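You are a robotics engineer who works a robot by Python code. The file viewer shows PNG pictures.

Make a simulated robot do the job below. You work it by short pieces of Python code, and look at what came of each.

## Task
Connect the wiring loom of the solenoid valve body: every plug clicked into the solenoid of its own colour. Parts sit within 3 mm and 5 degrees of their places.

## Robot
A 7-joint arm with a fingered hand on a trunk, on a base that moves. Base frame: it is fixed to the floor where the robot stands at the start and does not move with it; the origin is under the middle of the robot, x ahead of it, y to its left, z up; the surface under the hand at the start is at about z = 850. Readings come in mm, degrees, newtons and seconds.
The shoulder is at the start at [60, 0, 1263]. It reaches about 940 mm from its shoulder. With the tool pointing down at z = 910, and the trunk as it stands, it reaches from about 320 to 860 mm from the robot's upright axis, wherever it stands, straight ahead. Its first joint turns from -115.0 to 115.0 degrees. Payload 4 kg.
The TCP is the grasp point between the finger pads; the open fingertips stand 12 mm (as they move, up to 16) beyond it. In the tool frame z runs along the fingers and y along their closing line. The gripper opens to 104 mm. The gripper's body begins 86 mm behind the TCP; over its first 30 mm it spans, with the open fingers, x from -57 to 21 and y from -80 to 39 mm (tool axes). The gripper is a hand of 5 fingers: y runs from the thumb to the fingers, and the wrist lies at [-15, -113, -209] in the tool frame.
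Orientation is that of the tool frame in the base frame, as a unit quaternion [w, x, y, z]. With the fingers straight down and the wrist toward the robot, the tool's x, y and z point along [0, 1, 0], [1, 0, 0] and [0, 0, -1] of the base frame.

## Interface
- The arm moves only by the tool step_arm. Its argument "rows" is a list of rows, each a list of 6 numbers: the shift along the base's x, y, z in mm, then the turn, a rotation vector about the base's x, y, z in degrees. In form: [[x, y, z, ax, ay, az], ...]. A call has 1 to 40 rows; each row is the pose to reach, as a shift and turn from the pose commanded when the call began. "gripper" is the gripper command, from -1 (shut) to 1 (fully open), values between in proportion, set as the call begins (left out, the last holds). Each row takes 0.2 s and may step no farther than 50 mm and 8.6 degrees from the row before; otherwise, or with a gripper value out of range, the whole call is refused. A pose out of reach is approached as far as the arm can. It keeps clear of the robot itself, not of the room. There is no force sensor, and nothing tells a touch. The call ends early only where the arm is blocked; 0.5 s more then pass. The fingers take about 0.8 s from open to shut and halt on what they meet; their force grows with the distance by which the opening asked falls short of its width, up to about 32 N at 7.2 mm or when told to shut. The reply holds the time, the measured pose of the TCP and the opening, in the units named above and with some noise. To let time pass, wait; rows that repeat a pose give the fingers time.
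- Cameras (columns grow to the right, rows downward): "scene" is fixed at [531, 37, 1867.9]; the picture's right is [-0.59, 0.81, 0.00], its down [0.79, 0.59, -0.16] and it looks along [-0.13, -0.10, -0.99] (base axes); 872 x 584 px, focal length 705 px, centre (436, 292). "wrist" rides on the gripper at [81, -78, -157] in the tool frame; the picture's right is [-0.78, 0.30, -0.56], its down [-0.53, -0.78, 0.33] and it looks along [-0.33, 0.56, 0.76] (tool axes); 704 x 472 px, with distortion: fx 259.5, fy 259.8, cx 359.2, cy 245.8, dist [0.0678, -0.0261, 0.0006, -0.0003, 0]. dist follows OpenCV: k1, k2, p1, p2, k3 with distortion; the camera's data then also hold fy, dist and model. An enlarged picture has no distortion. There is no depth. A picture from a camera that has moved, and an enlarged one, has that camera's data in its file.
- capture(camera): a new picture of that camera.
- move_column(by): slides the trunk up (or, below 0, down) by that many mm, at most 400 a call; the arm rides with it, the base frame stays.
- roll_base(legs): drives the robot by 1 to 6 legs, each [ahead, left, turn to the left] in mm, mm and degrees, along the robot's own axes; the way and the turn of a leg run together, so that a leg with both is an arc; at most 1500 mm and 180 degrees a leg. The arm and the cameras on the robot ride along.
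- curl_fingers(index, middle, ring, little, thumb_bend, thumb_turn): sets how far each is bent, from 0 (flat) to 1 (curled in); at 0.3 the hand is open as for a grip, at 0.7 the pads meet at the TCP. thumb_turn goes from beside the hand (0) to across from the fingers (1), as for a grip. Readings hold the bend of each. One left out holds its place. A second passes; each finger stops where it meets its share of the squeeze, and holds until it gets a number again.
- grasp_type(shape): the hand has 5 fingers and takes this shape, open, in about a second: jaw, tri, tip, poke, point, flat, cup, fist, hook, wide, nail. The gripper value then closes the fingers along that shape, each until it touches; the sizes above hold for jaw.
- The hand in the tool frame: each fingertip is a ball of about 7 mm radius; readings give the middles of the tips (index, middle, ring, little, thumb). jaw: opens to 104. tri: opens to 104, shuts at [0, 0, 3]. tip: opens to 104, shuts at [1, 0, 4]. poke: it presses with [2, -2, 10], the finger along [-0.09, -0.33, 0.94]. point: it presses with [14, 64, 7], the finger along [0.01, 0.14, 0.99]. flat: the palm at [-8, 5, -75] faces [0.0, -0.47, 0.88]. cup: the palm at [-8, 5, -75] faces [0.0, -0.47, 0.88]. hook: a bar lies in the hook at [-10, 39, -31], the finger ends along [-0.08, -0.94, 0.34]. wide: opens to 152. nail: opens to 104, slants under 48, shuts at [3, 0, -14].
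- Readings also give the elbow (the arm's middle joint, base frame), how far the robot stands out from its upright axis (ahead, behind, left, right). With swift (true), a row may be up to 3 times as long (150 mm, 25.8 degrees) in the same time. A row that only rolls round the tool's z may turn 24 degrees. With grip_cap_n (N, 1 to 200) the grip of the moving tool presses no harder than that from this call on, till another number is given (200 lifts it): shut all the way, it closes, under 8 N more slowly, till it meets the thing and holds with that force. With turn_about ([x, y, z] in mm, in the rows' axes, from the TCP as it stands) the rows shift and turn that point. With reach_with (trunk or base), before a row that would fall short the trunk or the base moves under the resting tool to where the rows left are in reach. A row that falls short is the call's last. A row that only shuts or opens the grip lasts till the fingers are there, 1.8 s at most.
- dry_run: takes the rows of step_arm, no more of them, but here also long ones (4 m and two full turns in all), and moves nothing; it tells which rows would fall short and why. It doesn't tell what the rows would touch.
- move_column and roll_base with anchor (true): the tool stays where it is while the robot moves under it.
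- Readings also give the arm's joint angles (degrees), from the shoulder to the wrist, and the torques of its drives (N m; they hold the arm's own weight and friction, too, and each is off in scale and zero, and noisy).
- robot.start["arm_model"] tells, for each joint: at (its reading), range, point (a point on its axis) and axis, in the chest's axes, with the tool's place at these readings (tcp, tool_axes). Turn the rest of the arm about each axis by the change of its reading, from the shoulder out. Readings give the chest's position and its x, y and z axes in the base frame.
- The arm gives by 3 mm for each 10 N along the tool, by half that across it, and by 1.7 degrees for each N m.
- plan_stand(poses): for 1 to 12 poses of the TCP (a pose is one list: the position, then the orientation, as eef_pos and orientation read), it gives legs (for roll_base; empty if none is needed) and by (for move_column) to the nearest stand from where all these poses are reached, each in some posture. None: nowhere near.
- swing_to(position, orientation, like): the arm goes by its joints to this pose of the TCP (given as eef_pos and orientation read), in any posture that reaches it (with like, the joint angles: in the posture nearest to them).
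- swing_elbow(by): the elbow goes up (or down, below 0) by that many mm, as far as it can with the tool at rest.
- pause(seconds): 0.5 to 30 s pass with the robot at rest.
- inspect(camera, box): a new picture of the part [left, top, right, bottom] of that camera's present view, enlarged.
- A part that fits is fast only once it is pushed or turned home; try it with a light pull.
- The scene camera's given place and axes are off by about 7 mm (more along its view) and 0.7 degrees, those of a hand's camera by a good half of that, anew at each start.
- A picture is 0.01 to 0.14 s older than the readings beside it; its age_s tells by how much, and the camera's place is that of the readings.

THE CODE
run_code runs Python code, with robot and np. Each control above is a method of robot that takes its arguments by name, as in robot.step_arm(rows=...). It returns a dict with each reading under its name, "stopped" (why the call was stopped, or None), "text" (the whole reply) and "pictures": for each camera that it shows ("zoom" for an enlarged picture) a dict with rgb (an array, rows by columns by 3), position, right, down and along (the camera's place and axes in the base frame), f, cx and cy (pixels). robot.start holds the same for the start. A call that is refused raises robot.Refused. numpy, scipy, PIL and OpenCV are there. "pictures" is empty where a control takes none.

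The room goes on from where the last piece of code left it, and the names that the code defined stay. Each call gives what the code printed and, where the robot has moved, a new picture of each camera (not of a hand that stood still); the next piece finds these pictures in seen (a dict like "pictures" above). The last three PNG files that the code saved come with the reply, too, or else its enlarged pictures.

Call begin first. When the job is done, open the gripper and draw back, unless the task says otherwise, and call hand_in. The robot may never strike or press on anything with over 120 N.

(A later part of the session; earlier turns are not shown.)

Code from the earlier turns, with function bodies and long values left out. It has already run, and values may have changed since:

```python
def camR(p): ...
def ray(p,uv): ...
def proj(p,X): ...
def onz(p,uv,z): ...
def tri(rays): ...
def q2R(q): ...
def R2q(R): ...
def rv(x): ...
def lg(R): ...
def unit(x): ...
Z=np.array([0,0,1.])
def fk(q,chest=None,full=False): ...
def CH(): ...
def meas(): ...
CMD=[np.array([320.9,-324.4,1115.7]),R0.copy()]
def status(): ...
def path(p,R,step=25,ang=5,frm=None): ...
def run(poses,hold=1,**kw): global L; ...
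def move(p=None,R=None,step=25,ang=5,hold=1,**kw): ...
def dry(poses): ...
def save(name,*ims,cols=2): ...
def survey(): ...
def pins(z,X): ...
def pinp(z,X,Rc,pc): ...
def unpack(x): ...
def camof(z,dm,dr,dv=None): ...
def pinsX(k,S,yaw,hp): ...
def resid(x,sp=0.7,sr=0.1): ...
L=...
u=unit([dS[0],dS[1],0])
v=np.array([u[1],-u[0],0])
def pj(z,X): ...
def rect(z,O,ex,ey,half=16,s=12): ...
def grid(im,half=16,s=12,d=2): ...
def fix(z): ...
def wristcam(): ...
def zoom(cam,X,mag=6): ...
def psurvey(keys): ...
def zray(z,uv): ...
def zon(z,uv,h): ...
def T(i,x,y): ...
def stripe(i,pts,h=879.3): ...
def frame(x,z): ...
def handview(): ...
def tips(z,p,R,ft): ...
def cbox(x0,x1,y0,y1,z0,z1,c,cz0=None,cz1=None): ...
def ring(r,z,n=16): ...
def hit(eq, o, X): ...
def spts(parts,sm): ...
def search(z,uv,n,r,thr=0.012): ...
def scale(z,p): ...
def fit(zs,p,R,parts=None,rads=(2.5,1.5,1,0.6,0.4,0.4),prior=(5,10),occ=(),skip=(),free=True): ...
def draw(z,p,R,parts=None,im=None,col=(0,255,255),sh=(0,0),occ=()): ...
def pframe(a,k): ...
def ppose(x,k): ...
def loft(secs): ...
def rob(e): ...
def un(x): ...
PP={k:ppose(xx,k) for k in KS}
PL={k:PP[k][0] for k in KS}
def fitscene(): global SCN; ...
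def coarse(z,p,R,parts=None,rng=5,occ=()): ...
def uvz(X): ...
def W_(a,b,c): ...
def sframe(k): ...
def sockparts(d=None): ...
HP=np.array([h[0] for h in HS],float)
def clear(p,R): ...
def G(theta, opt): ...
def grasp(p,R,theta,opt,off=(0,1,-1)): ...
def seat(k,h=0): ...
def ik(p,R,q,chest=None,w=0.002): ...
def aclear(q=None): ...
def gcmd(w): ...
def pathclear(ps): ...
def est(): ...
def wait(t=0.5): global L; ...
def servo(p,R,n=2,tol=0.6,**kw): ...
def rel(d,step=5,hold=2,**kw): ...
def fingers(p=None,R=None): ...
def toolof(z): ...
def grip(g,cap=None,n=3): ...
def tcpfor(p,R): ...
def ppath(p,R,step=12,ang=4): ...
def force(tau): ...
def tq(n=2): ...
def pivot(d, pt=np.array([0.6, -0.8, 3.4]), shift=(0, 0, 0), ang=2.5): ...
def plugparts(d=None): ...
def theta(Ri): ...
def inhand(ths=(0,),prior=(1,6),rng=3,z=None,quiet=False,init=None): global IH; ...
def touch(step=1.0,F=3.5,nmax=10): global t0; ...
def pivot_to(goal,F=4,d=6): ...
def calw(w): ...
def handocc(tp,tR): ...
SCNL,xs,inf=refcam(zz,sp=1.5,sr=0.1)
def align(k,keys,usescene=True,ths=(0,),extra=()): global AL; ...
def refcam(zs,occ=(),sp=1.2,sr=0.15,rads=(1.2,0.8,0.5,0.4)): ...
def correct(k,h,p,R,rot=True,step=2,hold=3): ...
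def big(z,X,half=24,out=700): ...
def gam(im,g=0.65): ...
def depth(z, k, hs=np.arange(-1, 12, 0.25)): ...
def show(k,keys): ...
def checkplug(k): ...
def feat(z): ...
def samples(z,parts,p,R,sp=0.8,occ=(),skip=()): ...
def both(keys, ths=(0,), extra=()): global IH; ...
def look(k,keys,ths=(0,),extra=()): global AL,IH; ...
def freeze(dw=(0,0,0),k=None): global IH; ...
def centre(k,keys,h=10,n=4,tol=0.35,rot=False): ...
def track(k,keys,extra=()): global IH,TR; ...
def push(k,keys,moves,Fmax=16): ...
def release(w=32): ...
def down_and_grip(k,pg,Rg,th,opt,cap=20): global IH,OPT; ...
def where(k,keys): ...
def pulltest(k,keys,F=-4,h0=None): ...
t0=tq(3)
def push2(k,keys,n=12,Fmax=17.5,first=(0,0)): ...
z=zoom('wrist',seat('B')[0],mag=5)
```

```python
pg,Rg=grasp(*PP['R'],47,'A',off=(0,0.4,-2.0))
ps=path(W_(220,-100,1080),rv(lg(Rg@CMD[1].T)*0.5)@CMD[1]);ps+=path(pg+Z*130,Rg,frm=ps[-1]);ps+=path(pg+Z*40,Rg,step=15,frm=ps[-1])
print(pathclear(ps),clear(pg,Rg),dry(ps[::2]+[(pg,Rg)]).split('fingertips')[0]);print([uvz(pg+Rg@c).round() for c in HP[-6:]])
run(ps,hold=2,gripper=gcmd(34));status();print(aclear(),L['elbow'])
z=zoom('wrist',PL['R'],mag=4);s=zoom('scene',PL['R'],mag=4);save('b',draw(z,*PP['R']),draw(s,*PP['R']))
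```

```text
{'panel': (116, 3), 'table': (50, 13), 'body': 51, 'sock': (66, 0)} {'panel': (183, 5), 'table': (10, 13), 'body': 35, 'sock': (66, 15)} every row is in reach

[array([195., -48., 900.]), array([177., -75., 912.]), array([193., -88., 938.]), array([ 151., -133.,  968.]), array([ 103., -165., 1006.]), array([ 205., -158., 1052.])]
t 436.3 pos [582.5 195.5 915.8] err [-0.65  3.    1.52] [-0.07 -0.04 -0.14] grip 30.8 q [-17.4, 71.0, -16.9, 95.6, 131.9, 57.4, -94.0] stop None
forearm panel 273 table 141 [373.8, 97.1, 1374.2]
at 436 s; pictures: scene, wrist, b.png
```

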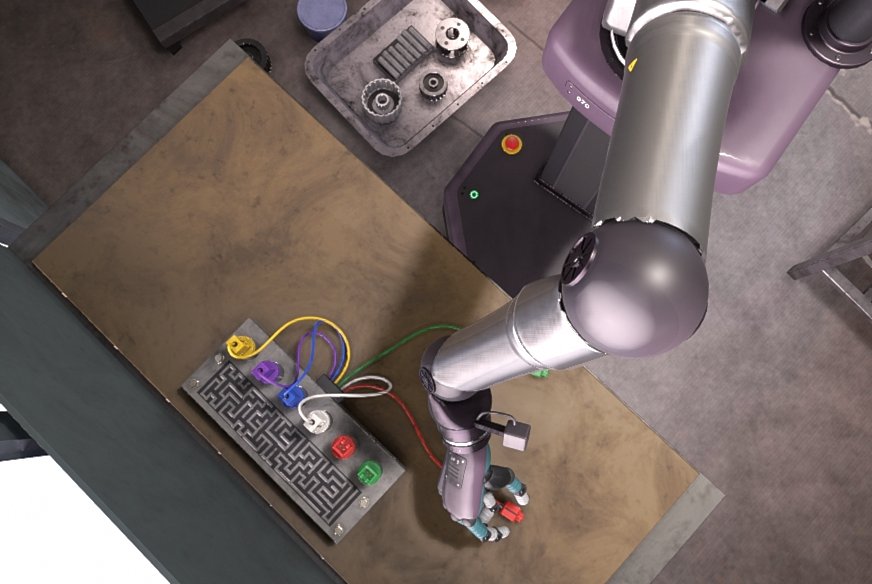

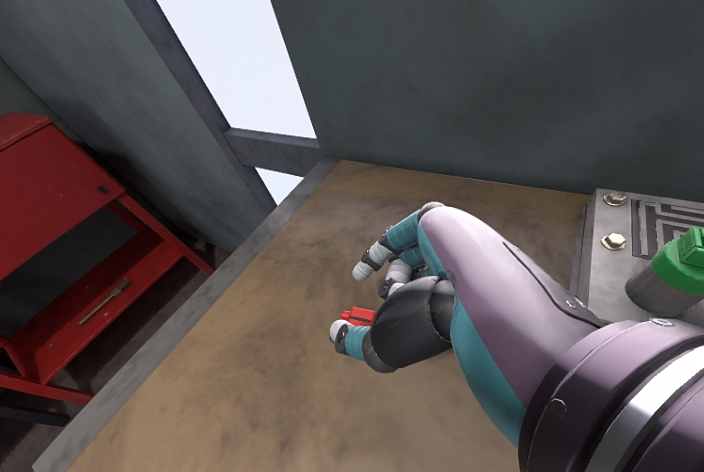

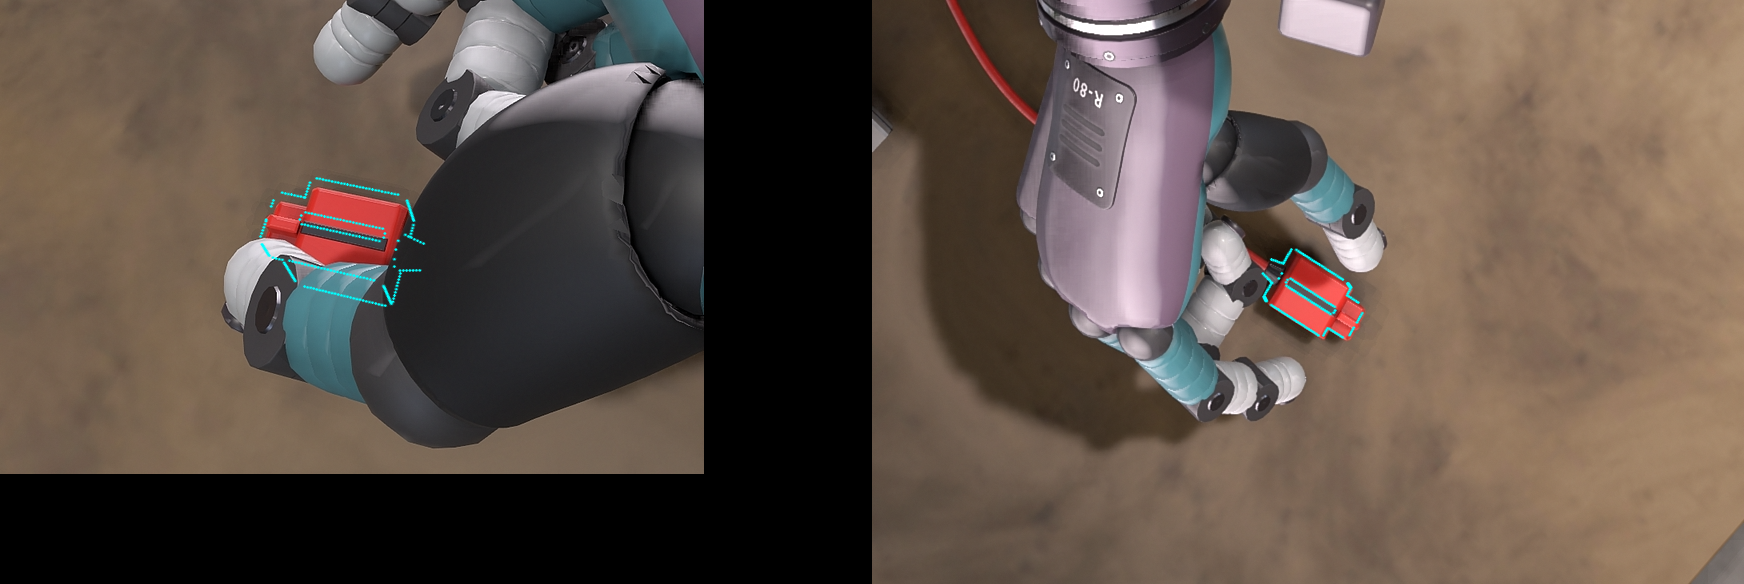

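```python
OPT=1;IH=(Rg.T@(PP['R'][0]-pg),Rg.T@PP['R'][1])
w1=tcpfor(W_(200,-130,990),pframe(-Z,unit(-v+0.5*u)));w2=tcpfor(seat('R',30)[0]-40*v+25*u,seat('R')[1]);w3=tcpfor(*seat('R',-12))
ps=path(*w1,step=30,ang=10);ps+=path(*w2,step=30,ang=10,frm=ps[-1]);ps+=path(*w3,frm=ps[-1])
print(pathclear(ps),dry(ps))
q=np.array(L['joint angles'])
for p,R in ps: q,e=ik(p,R,q,w=0.02)
print(q,e)
```

```text
{'panel': (141, 1), 'table': (60, 2), 'body': 49, 'sock': (-4, 0)} every row is in reach
fingertips at the last pose, as now bent (base frame): [[644.0, -7.0, 952.0], [612.0, -30.0, 996.0], [618.0, -35.0, 1013.0], [621.0, -37.0, 1025.0], [637.0, -56.0, 953.0]]
[ -30.26   95.16  -70.95   95.14  148.23   92.53 -172.  ] 0.001951260898721571
at 436 s; pictures: scene, wrist
```

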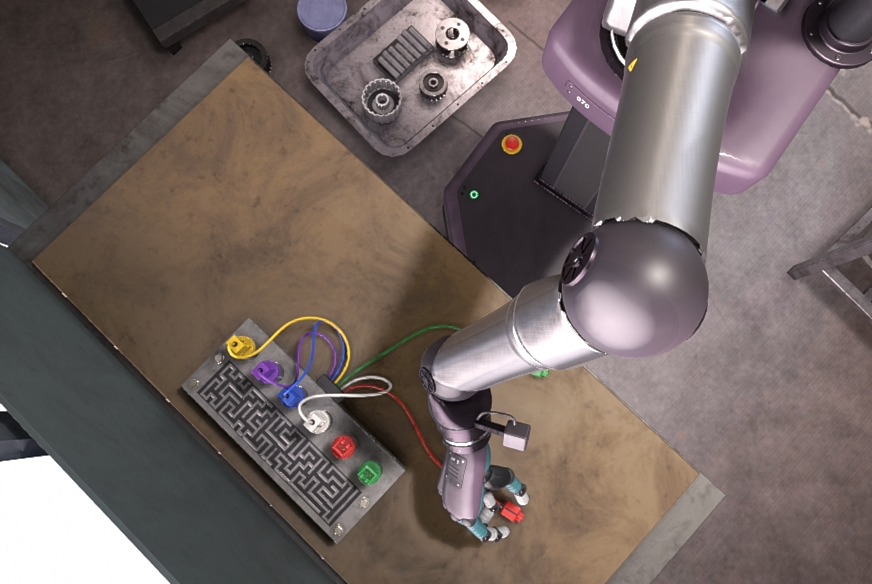

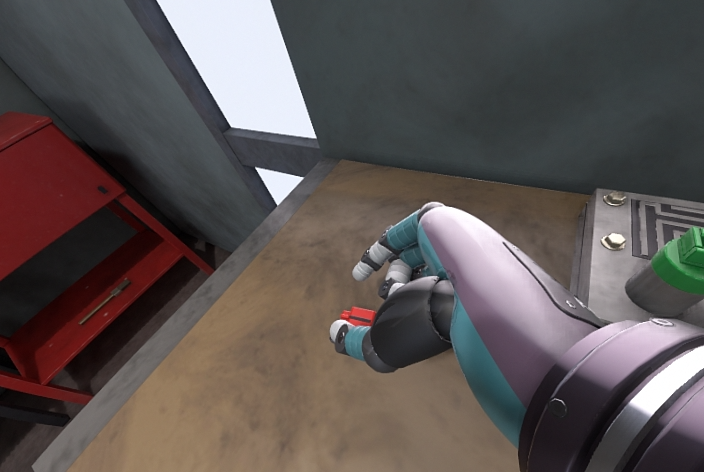

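```python
pf=np.array([500,200,1100.])
move(pg+Z*130,step=20,hold=0);move(pf,Rg);status()
qa=np.array(L['joint angles']);qb,e=ik(pf,Rg,[40,80,50,100,-20,0,-25],w=0.002);print(qb,e)
tr=[fk(qa+(qb-qa)*t) for t in np.linspace(0,1,15)]
print(pathclear(tr),np.array([p for p,R in tr])[::2],[aclear(qa+(qb-qa)*t) for t in (0.3,0.6,1)])
q,e=ik(pg,Rg,qb,w=0.02);print('pick',q)
for p,R in ps: q,e=ik(p,R,q,w=0.02)
print('ins',q,e,aclear(q))
```

```text
t 439.8 pos [ 499.2  201.9 1101.8] err [-0.8  1.9  1.8] [-0.22  0.03  0.08] grip 30.8 q [-23.9, 35.5, -21.6, 122.2, 120.6, 50.8, -86.5] stop None
[ 47.01  58.83  63.53 121.9    2.15 -11.61  -6.53] 0.0002851439045883282
{'panel': (266, 5), 'table': (99, 2), 'body': 208, 'sock': (196, 15)} [[ 497.62  201.28 1100.08]
 [ 438.93  199.33 1039.67]
 [ 390.04  193.33 1003.1 ]
 [ 361.79  188.12  984.18]
 [ 360.38  187.77  979.26]
 [ 387.2   193.5   991.01]
 [ 437.84  200.96 1028.08]
 [ 500.    200.   1100.  ]] ['forearm panel 365 table 274', 'forearm panel 370 table 263', 'forearm panel 355 table 325']
pick [ 40.3   99.59  55.43  90.74 -16.88  -7.49 -19.6 ]
ins [ 24.08  60.41   9.81  95.09 -81.68 -37.78 -28.46] 0.005449021729610555 forearm panel 240 table 212
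at 440 s; pictures: scene, wrist
```

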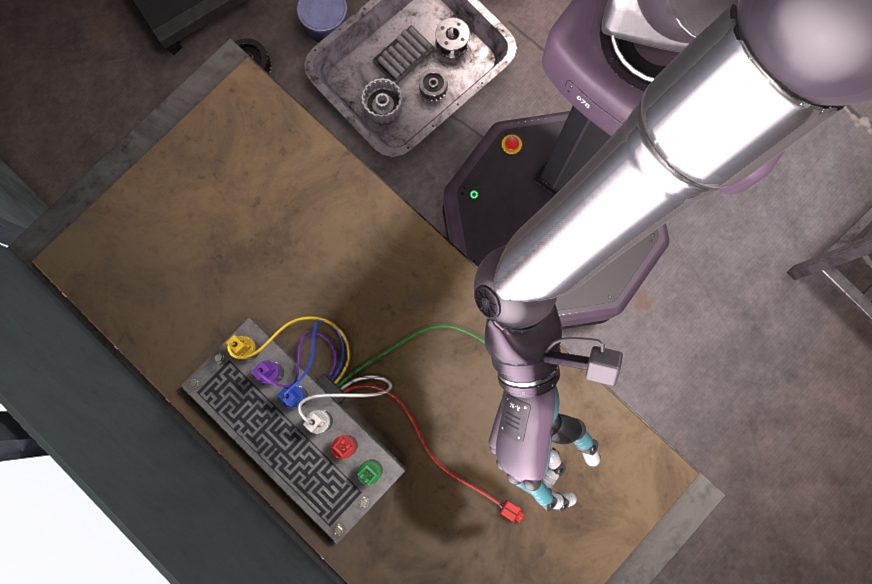

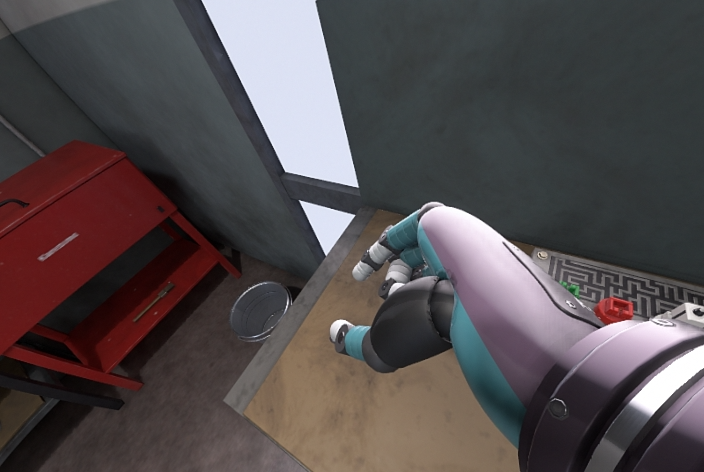

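```python
try:
    L=robot.swing_to(position=[float(x) for x in pf],orientation=R2q(Rg),like=[float(x) for x in qb]);CMD[0],CMD[1]=pf.copy(),Rg.copy();status()
except robot.Refused as e: print('refused',e)
```

```text
t 444.1 pos [ 499.   199.1 1100. ] err [-1.  -0.9  0. ] [-0.22  0.03  0.08] grip 30.9 q [46.7, 58.6, 63.3, 122.0, 1.8, -11.7, -6.1] stop None
at 444 s; pictures: scene, wrist
```

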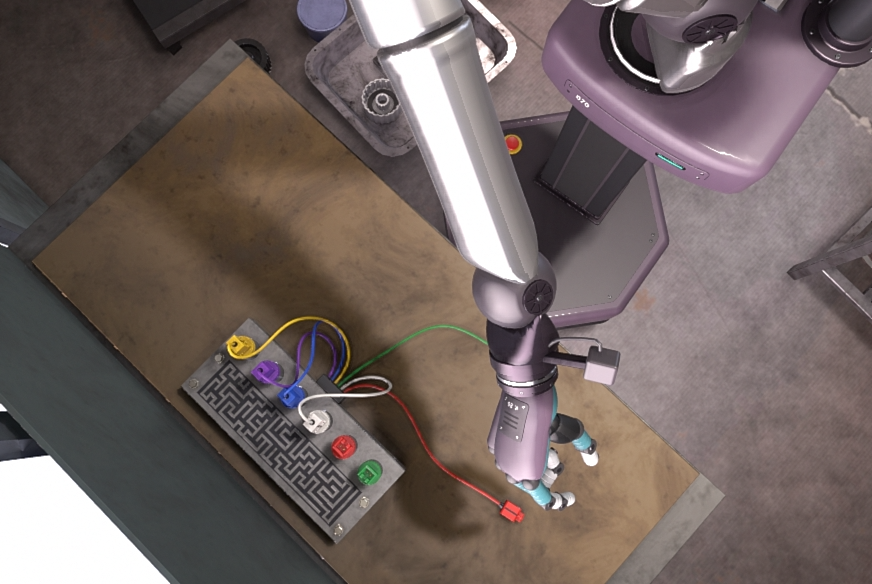

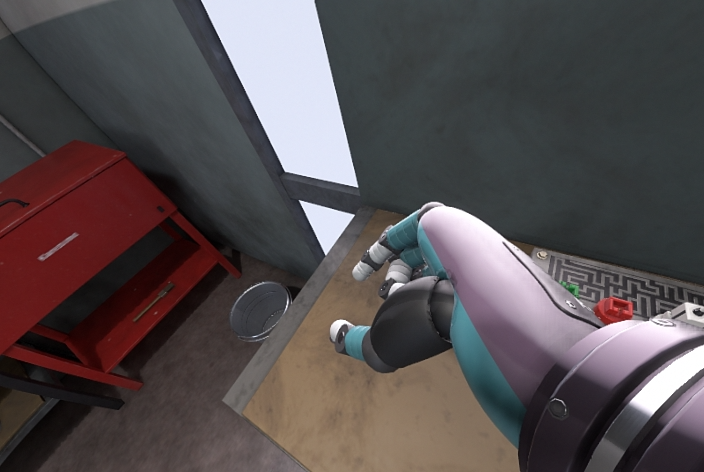

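```python
move(pg+Z*130,Rg,hold=0);move(pg+Z*40,Rg,step=15,hold=2);status();print(aclear(),L['elbow'])
down_and_grip('R',pg,Rg,47,'A');status()
```

```text
t 447.7 pos [581.8 193.9 912.6] err [-1.35  1.4  -1.68] [-0.22  0.03  0.08] grip 30.9 q [39.7, 92.7, 54.9, 95.2, -14.5, -8.6, -16.2] stop None
forearm panel 271 table 137 [327.4, -223.0, 1246.3]
servo err [ 1.35  0.47 -0.71] [ 0.39  0.03 -0.22] cmd off [ 0.81 -0.35  0.46]
servo err [ 0.23 -0.84 -0.05] [-0.05 -0.08 -0.3 ] cmd off [ 0.46  0.12 -1.29]
grip 14.2 [0.3, 13.9, 3.8] [0.8, -16.0, 3.4] [0.64, 0.97, 0.99, 1.0, 0.65, 1.0]
grip 12.5 [1.3, 13.9, 4.1] [1.3, -15.7, 3.1] [0.64, 1.0, 1.0, 1.0, 0.65, 1.0]
in hand [ 1.2  -1.48  5.24] theta 47.2 w [-0.   -1.   -0.02] tips in plug [-15.34   1.06  -1.07] [14.27  1.33 -1.23] inl 145/175
in hand [ 0.28 -0.73  6.82] theta 46.8 w [-0.02 -1.   -0.02] tips in plug [-13.95   1.73  -2.7 ] [15.03  3.28 -1.53] inl 147/169
t 456.0 pos [581.2 192.5 911.5] err [-2.41 -0.13 -1.49] [-0.14  0.21  0.02] grip 12.1 q [39.9, 92.9, 54.9, 95.3, -14.9, -8.8, -16.1] stop None
at 456 s; pictures: scene, wrist, a.png
```

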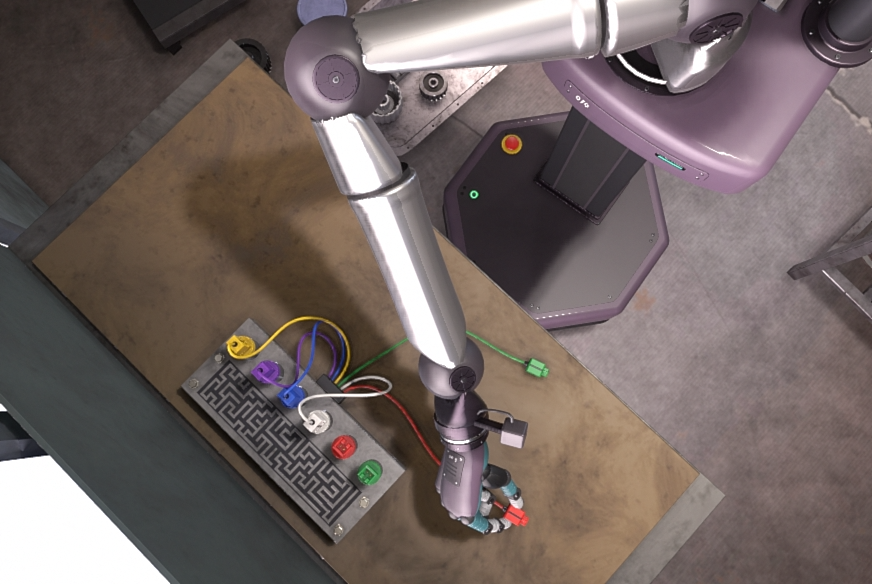

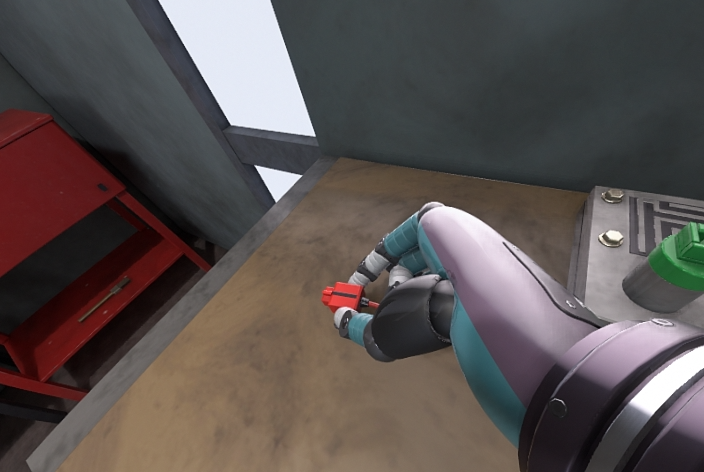

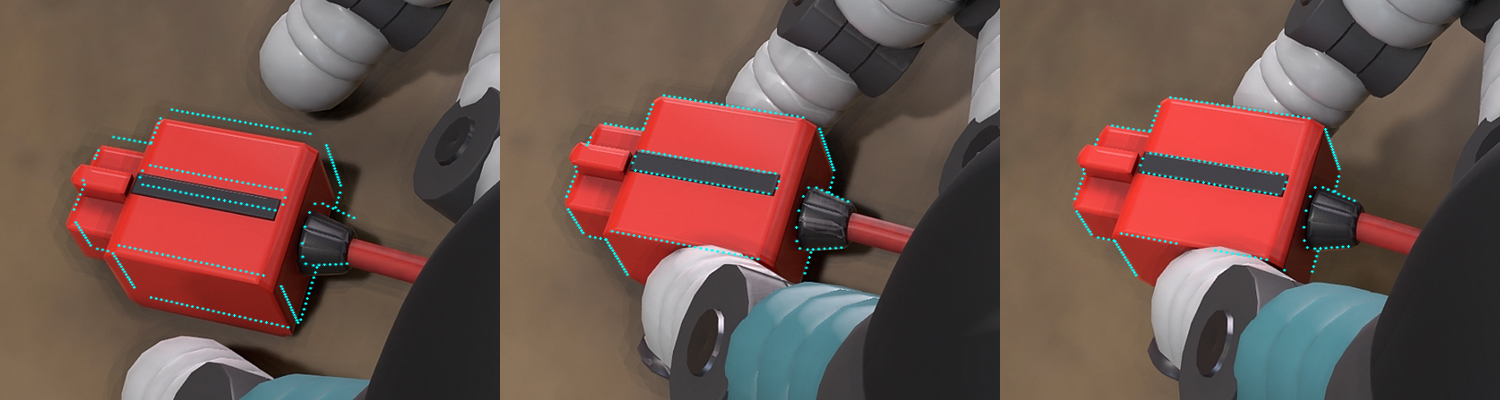

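```python
IH=(np.array([0.9,-1.1,5.8]),IH[1])
ps=ppath(W_(200,-130,990),pframe(-Z,unit(-v+0.5*u)));print(pathclear(ps),dry(ps[::2]+[tcpfor(*seat('R',25)),tcpfor(*seat('R',-10))]).split('fingertips')[0])
run(ps,hold=0);status();print(aclear())
ps=ppath(seat('R',32)[0]-25*v+35*u,seat('R')[1]);print(pathclear(ps),dry(ps).split('fingertips')[0])
run(ps,hold=2);status();print(aclear())
z=inhand(ths=(-4,0,4));s=zoom('scene',z['plug'][0],mag=4);s['Rc'],s['pc']=SCNL
save('a',z['im'],draw(s,*z['plug']))
```

```text
{'panel': (184, 15), 'table': (53, 2), 'body': 57, 'sock': (65, 15)} every row is in reach

t 461.8 pos [527.2 117.2 995. ] err [0.04 1.27 0.12] [ 0.   -0.06  0.19] grip 12.1 q [-9.0, 46.9, 9.1, 125.4, 5.8, -48.2, -64.9] stop None
forearm panel 409 table 248
{'panel': (167, 1), 'table': (130, 2), 'body': 92, 'sock': (41, 0)} every row is in reach

t 464.8 pos [617.3   6.7 999.6] err [-0.48 -0.16 -0.2 ] [-0.17  0.2  -0.04] grip 12.0 q [24.9, 52.6, 14.8, 103.9, -77.5, -35.1, -30.6] stop None
forearm panel 266 table 252
in hand [ 0.97 -0.8   6.42] theta 45.2 w [ 0.03 -1.   -0.03] tips in plug [-14.04   1.62  -2.44] [14.12  2.25 -1.96] inl 135/166
at 465 s; pictures: scene, wrist, a.png
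```

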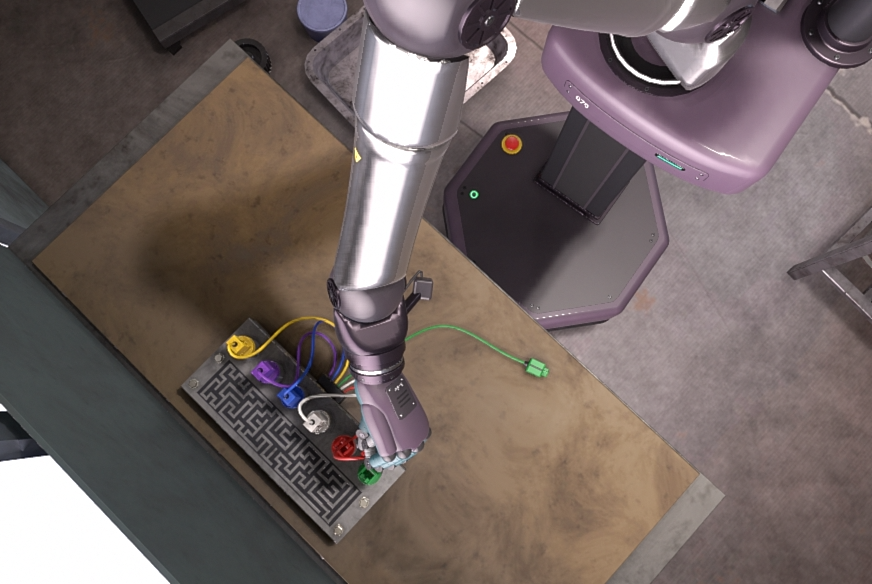

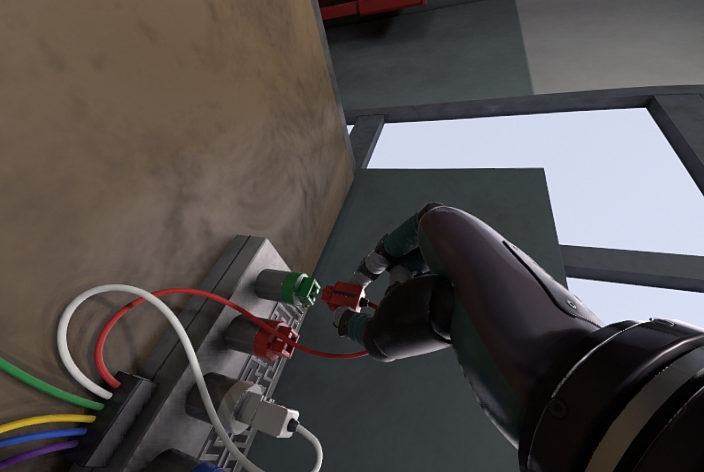

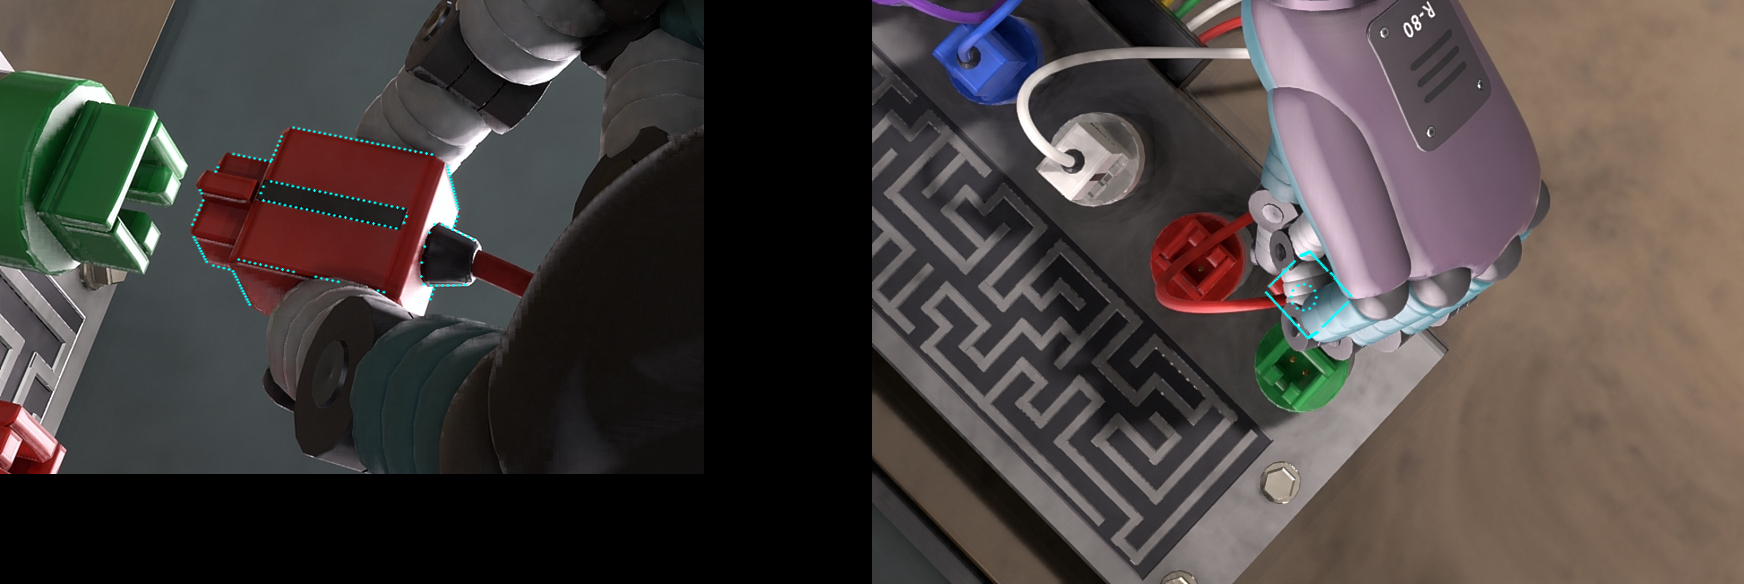

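```python
run(ppath(seat('R',72)[0]-25*v+35*u,seat('R')[1],step=8),hold=0)
run(ppath(seat('R',72)[0]-10*v+0*u,seat('R')[1],step=8),hold=2);status()
z=zoom('wrist',seat('R',10)[0],mag=2.5);s=zoom('scene',seat('R')[0],mag=4)
save('a',gam(z['rgb']),s)
```

```text
t 467.9 pos [ 626.1  -28.1 1040.6] err [-1.34  1.96  0.43] [-0.02  0.1   0.09] grip 12.0 q [26.6, 47.6, 11.9, 101.6, -89.9, -38.5, -20.1] stop None
at 468 s; pictures: scene, wrist, a.png
```

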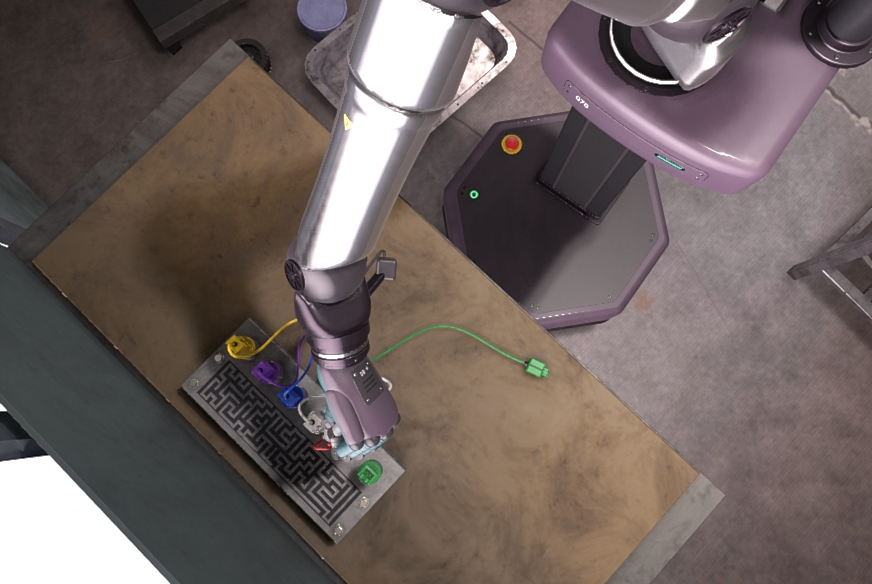

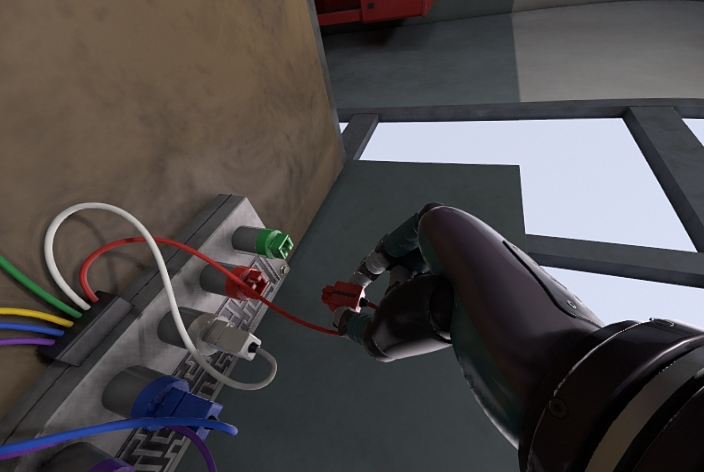

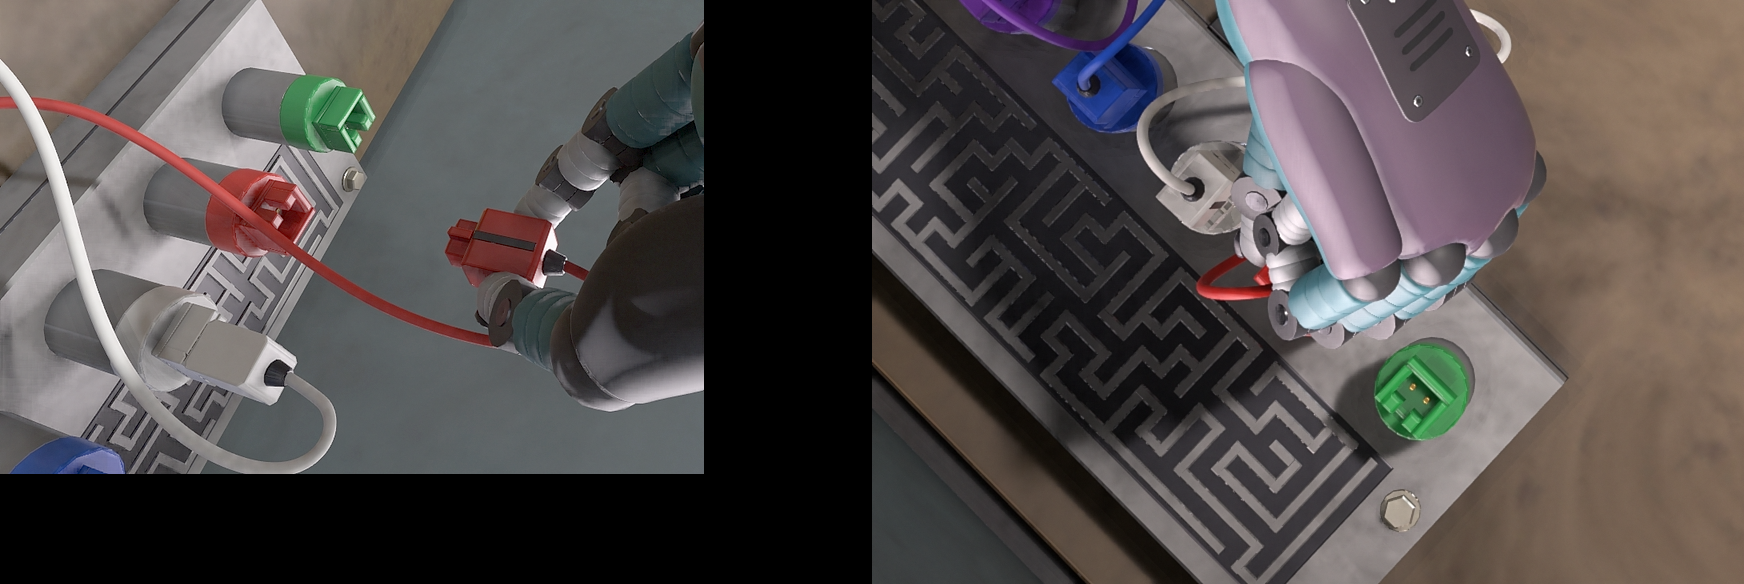

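```python
run(ppath(seat('R',60)[0]-7*u,seat('R')[1],step=8),hold=0)
run(ppath(seat('R',28)[0]-5*u,seat('R')[1],step=6),hold=2);status()
z=zoom('wrist',seat('R',5)[0],mag=3.5);s=zoom('scene',seat('R')[0],mag=6)
save('a',gam(z['rgb']),s)
```

```text
t 470.6 pos [634.3 -37.  995.6] err [-2.39 -0.67 -0.57] [-0.05 -0.01 -0.17] grip 12.8 q [27.6, 55.2, 12.7, 97.6, -88.1, -38.0, -25.3] stop None
at 471 s; pictures: scene, wrist, a.png
```

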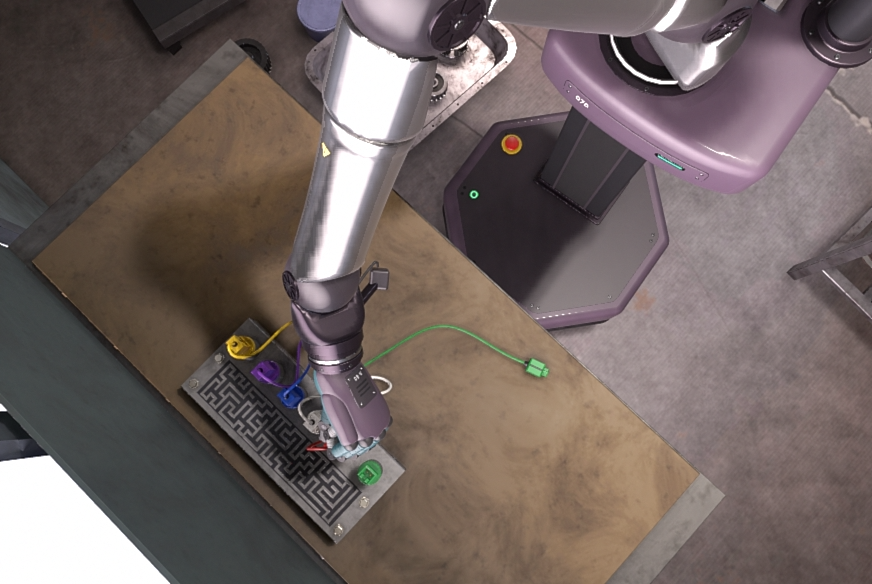

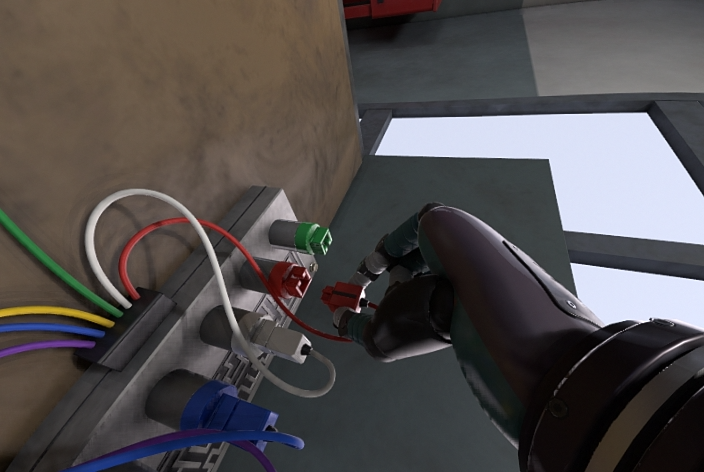

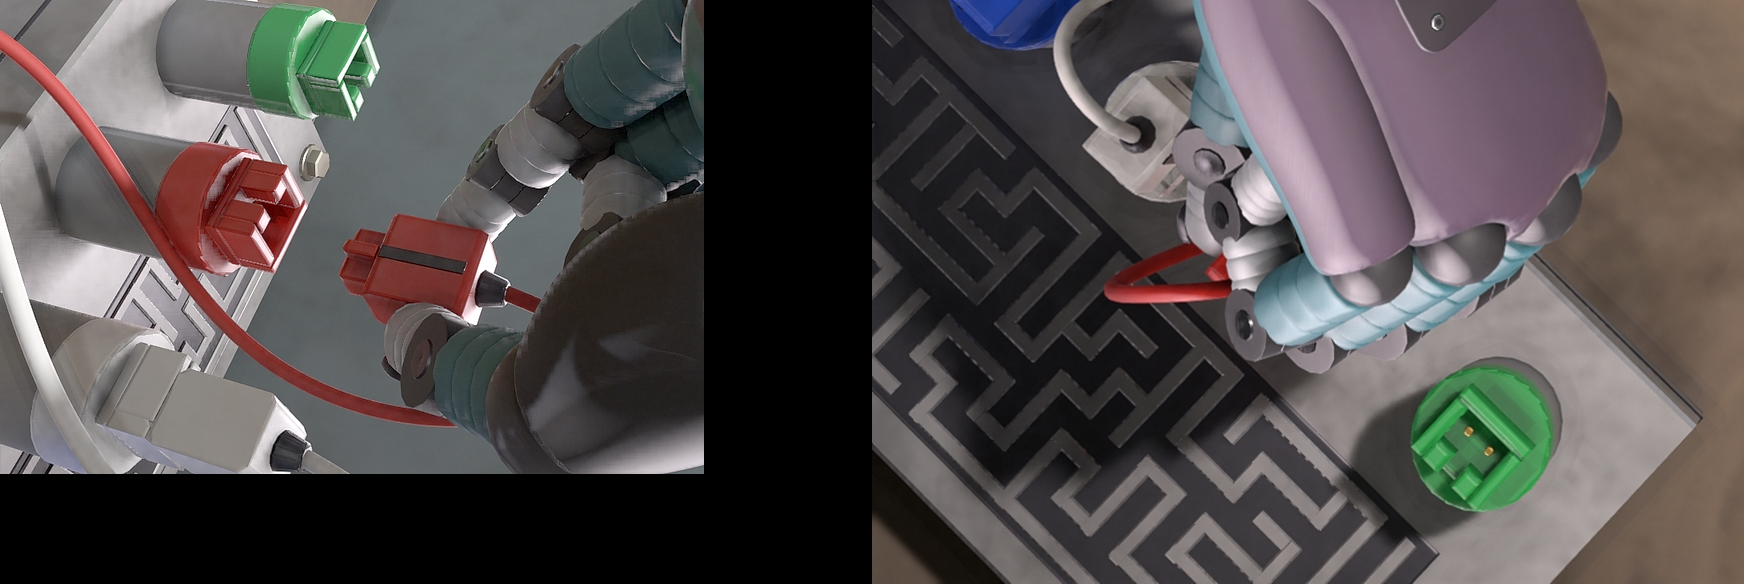

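```python
run(ppath(*seat('R',22),step=4),hold=0);run(ppath(*seat('R',13),step=4),hold=3);status()
EX=[(seat(k)[0],15) for k in 'BPYW']
p,R=look('R','RGW',extra=EX,ths=(-3,0,3))
```

```text
t 472.7 pos [637.1 -29.9 981. ] err [-0.25  1.48 -0.17] [-0.04  0.1  -0.17] grip 12.8 q [27.1, 57.4, 13.0, 96.9, -86.1, -37.5, -27.9] stop None
in hand [ 0.71 -0.97  6.59] theta 45.3 w [ 0.02 -1.   -0.02] tips in plug [-13.32   1.48  -2.46] [13.9   1.91 -2.29] inl 141/169
cam corr [-0.97  0.57  0.28 -0.16  0.04  0.12] 274/336
wrist centre(w,k,up) [-0.   -0.18 13.12] tip [ 0.07 -0.21] rot(w,k,a) [ 0.09  0.21 -0.86]
scene centre(w,k,up) [-2.52  0.3  12.97] tip [-3.87 -1.12] rot(w,k,a) [ 4.36 -4.02 -2.  ]
   inl 18 42
at 473 s; pictures: scene, wrist, a.png
```

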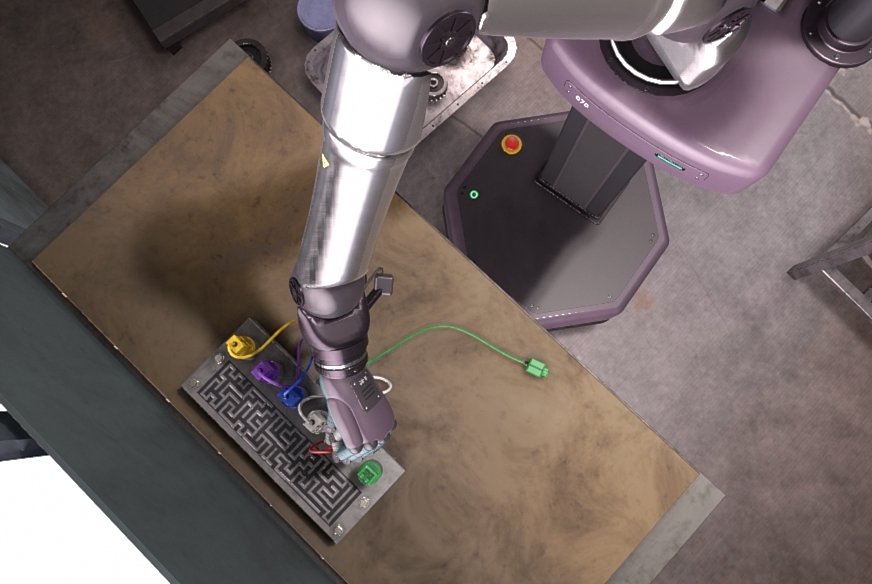

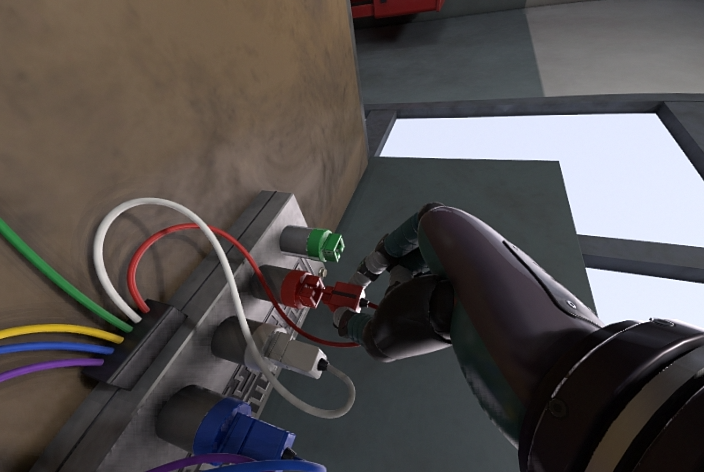

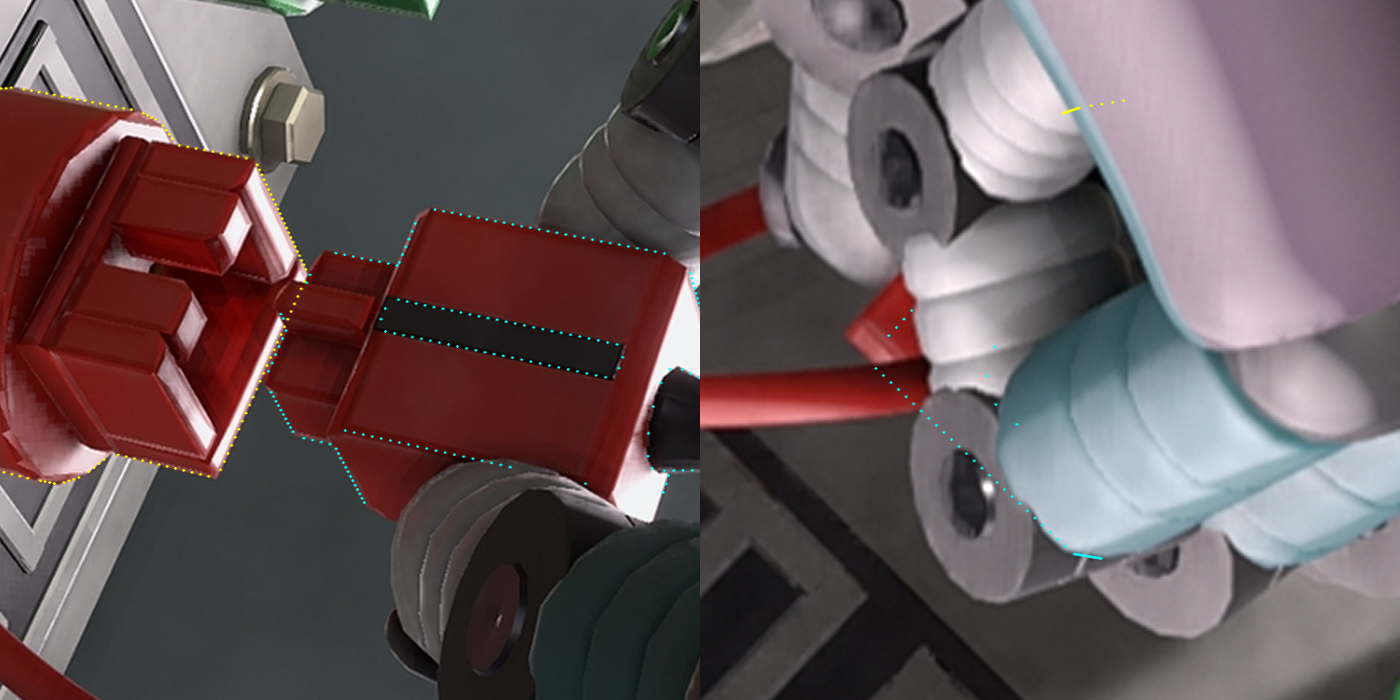

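```python
p,R=AL['w'];sb=big(AL['sz'],(p+seat('R')[0])/2,24)
c=p+R@np.array([9.5,-7.37,-10]);print(pj(sb,c))
o=zon(sb,(145,335),c[2]);print('corner offset (w,k)',seat('R')[1].T@(o-c))
save('a',draw(sb,p,R))
```

```text
[[136.29 352.3 ]]
corner offset (w,k) [0.38 1.21 0.  ]
at 473 s; pictures: a.png
```

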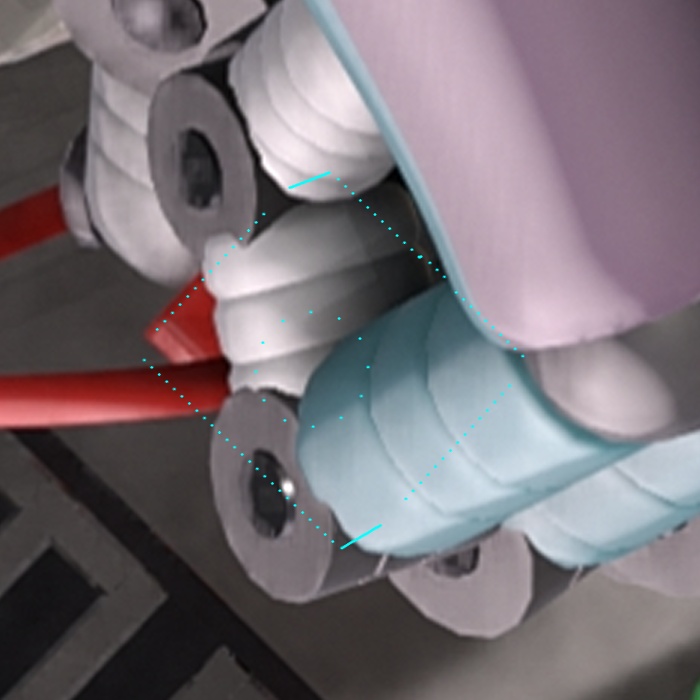

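```python
freeze((0.3,0.7,0.2),'R')
z=centre('R','RGW',h=10.3)
t0=tq(3);TR=seat('R',9)
z=push('R','RGW',[(0,0,-1.5)]*5,Fmax=5.5)
```

```text
centre [ 0.3   0.51 13.31] tip [0.37 0.48] rot [ 0.09  0.21 -0.86] 268/336
centre [ 0.08 -0.3   9.83] tip [ 0.16 -0.33] rot [ 0.08  0.25 -0.83] 274/326
plug [-0.27 -0.3   8.33] tip [-0.2  -0.36] rot [ 0.2  0.2 -0.8] inl 136/169 | hand [-0.14  0.07  8.25] F [-0.4  0.1  0.7] (8.25, -0.25, 0.3)
plug [-0.06 -0.42  7.95] tip [-0.12 -0.29] rot [-0.4 -0.2 -1. ] inl 137/168 | hand [ 0.17 -0.17  7.79] F [-0.4  0.1  1.7] (7.75, -0.5, 0.3)
plug [-0.02 -0.44  6.64] tip [-0.01 -0.18] rot [-0.8  0.   0.3] inl 129/158 | hand [ 0.6  -0.57  6.13] F [-1.1 -0.1  3.1] (6.5, -0.5, 0.3)
plug [-0.09 -0.24  6.55] tip [ 0.02 -0.1 ] rot [-0.4  0.3  0.5] inl 134/158 | hand [ 0.44 -0.35  5.81] F [-0.4 -0.2  4.3] (6.5, -0.25, 0.31)
plug [-0.6  -0.49  6.02] tip [-0.15 -0.33] rot [-0.5  1.4 -0.3] inl 135/171 | hand [ 0.05 -0.22  4.75] F [-0.4 -0.2  7.1] (6.25, 0.25, 0.28)
at 481 s; pictures: scene, wrist, a.png
```

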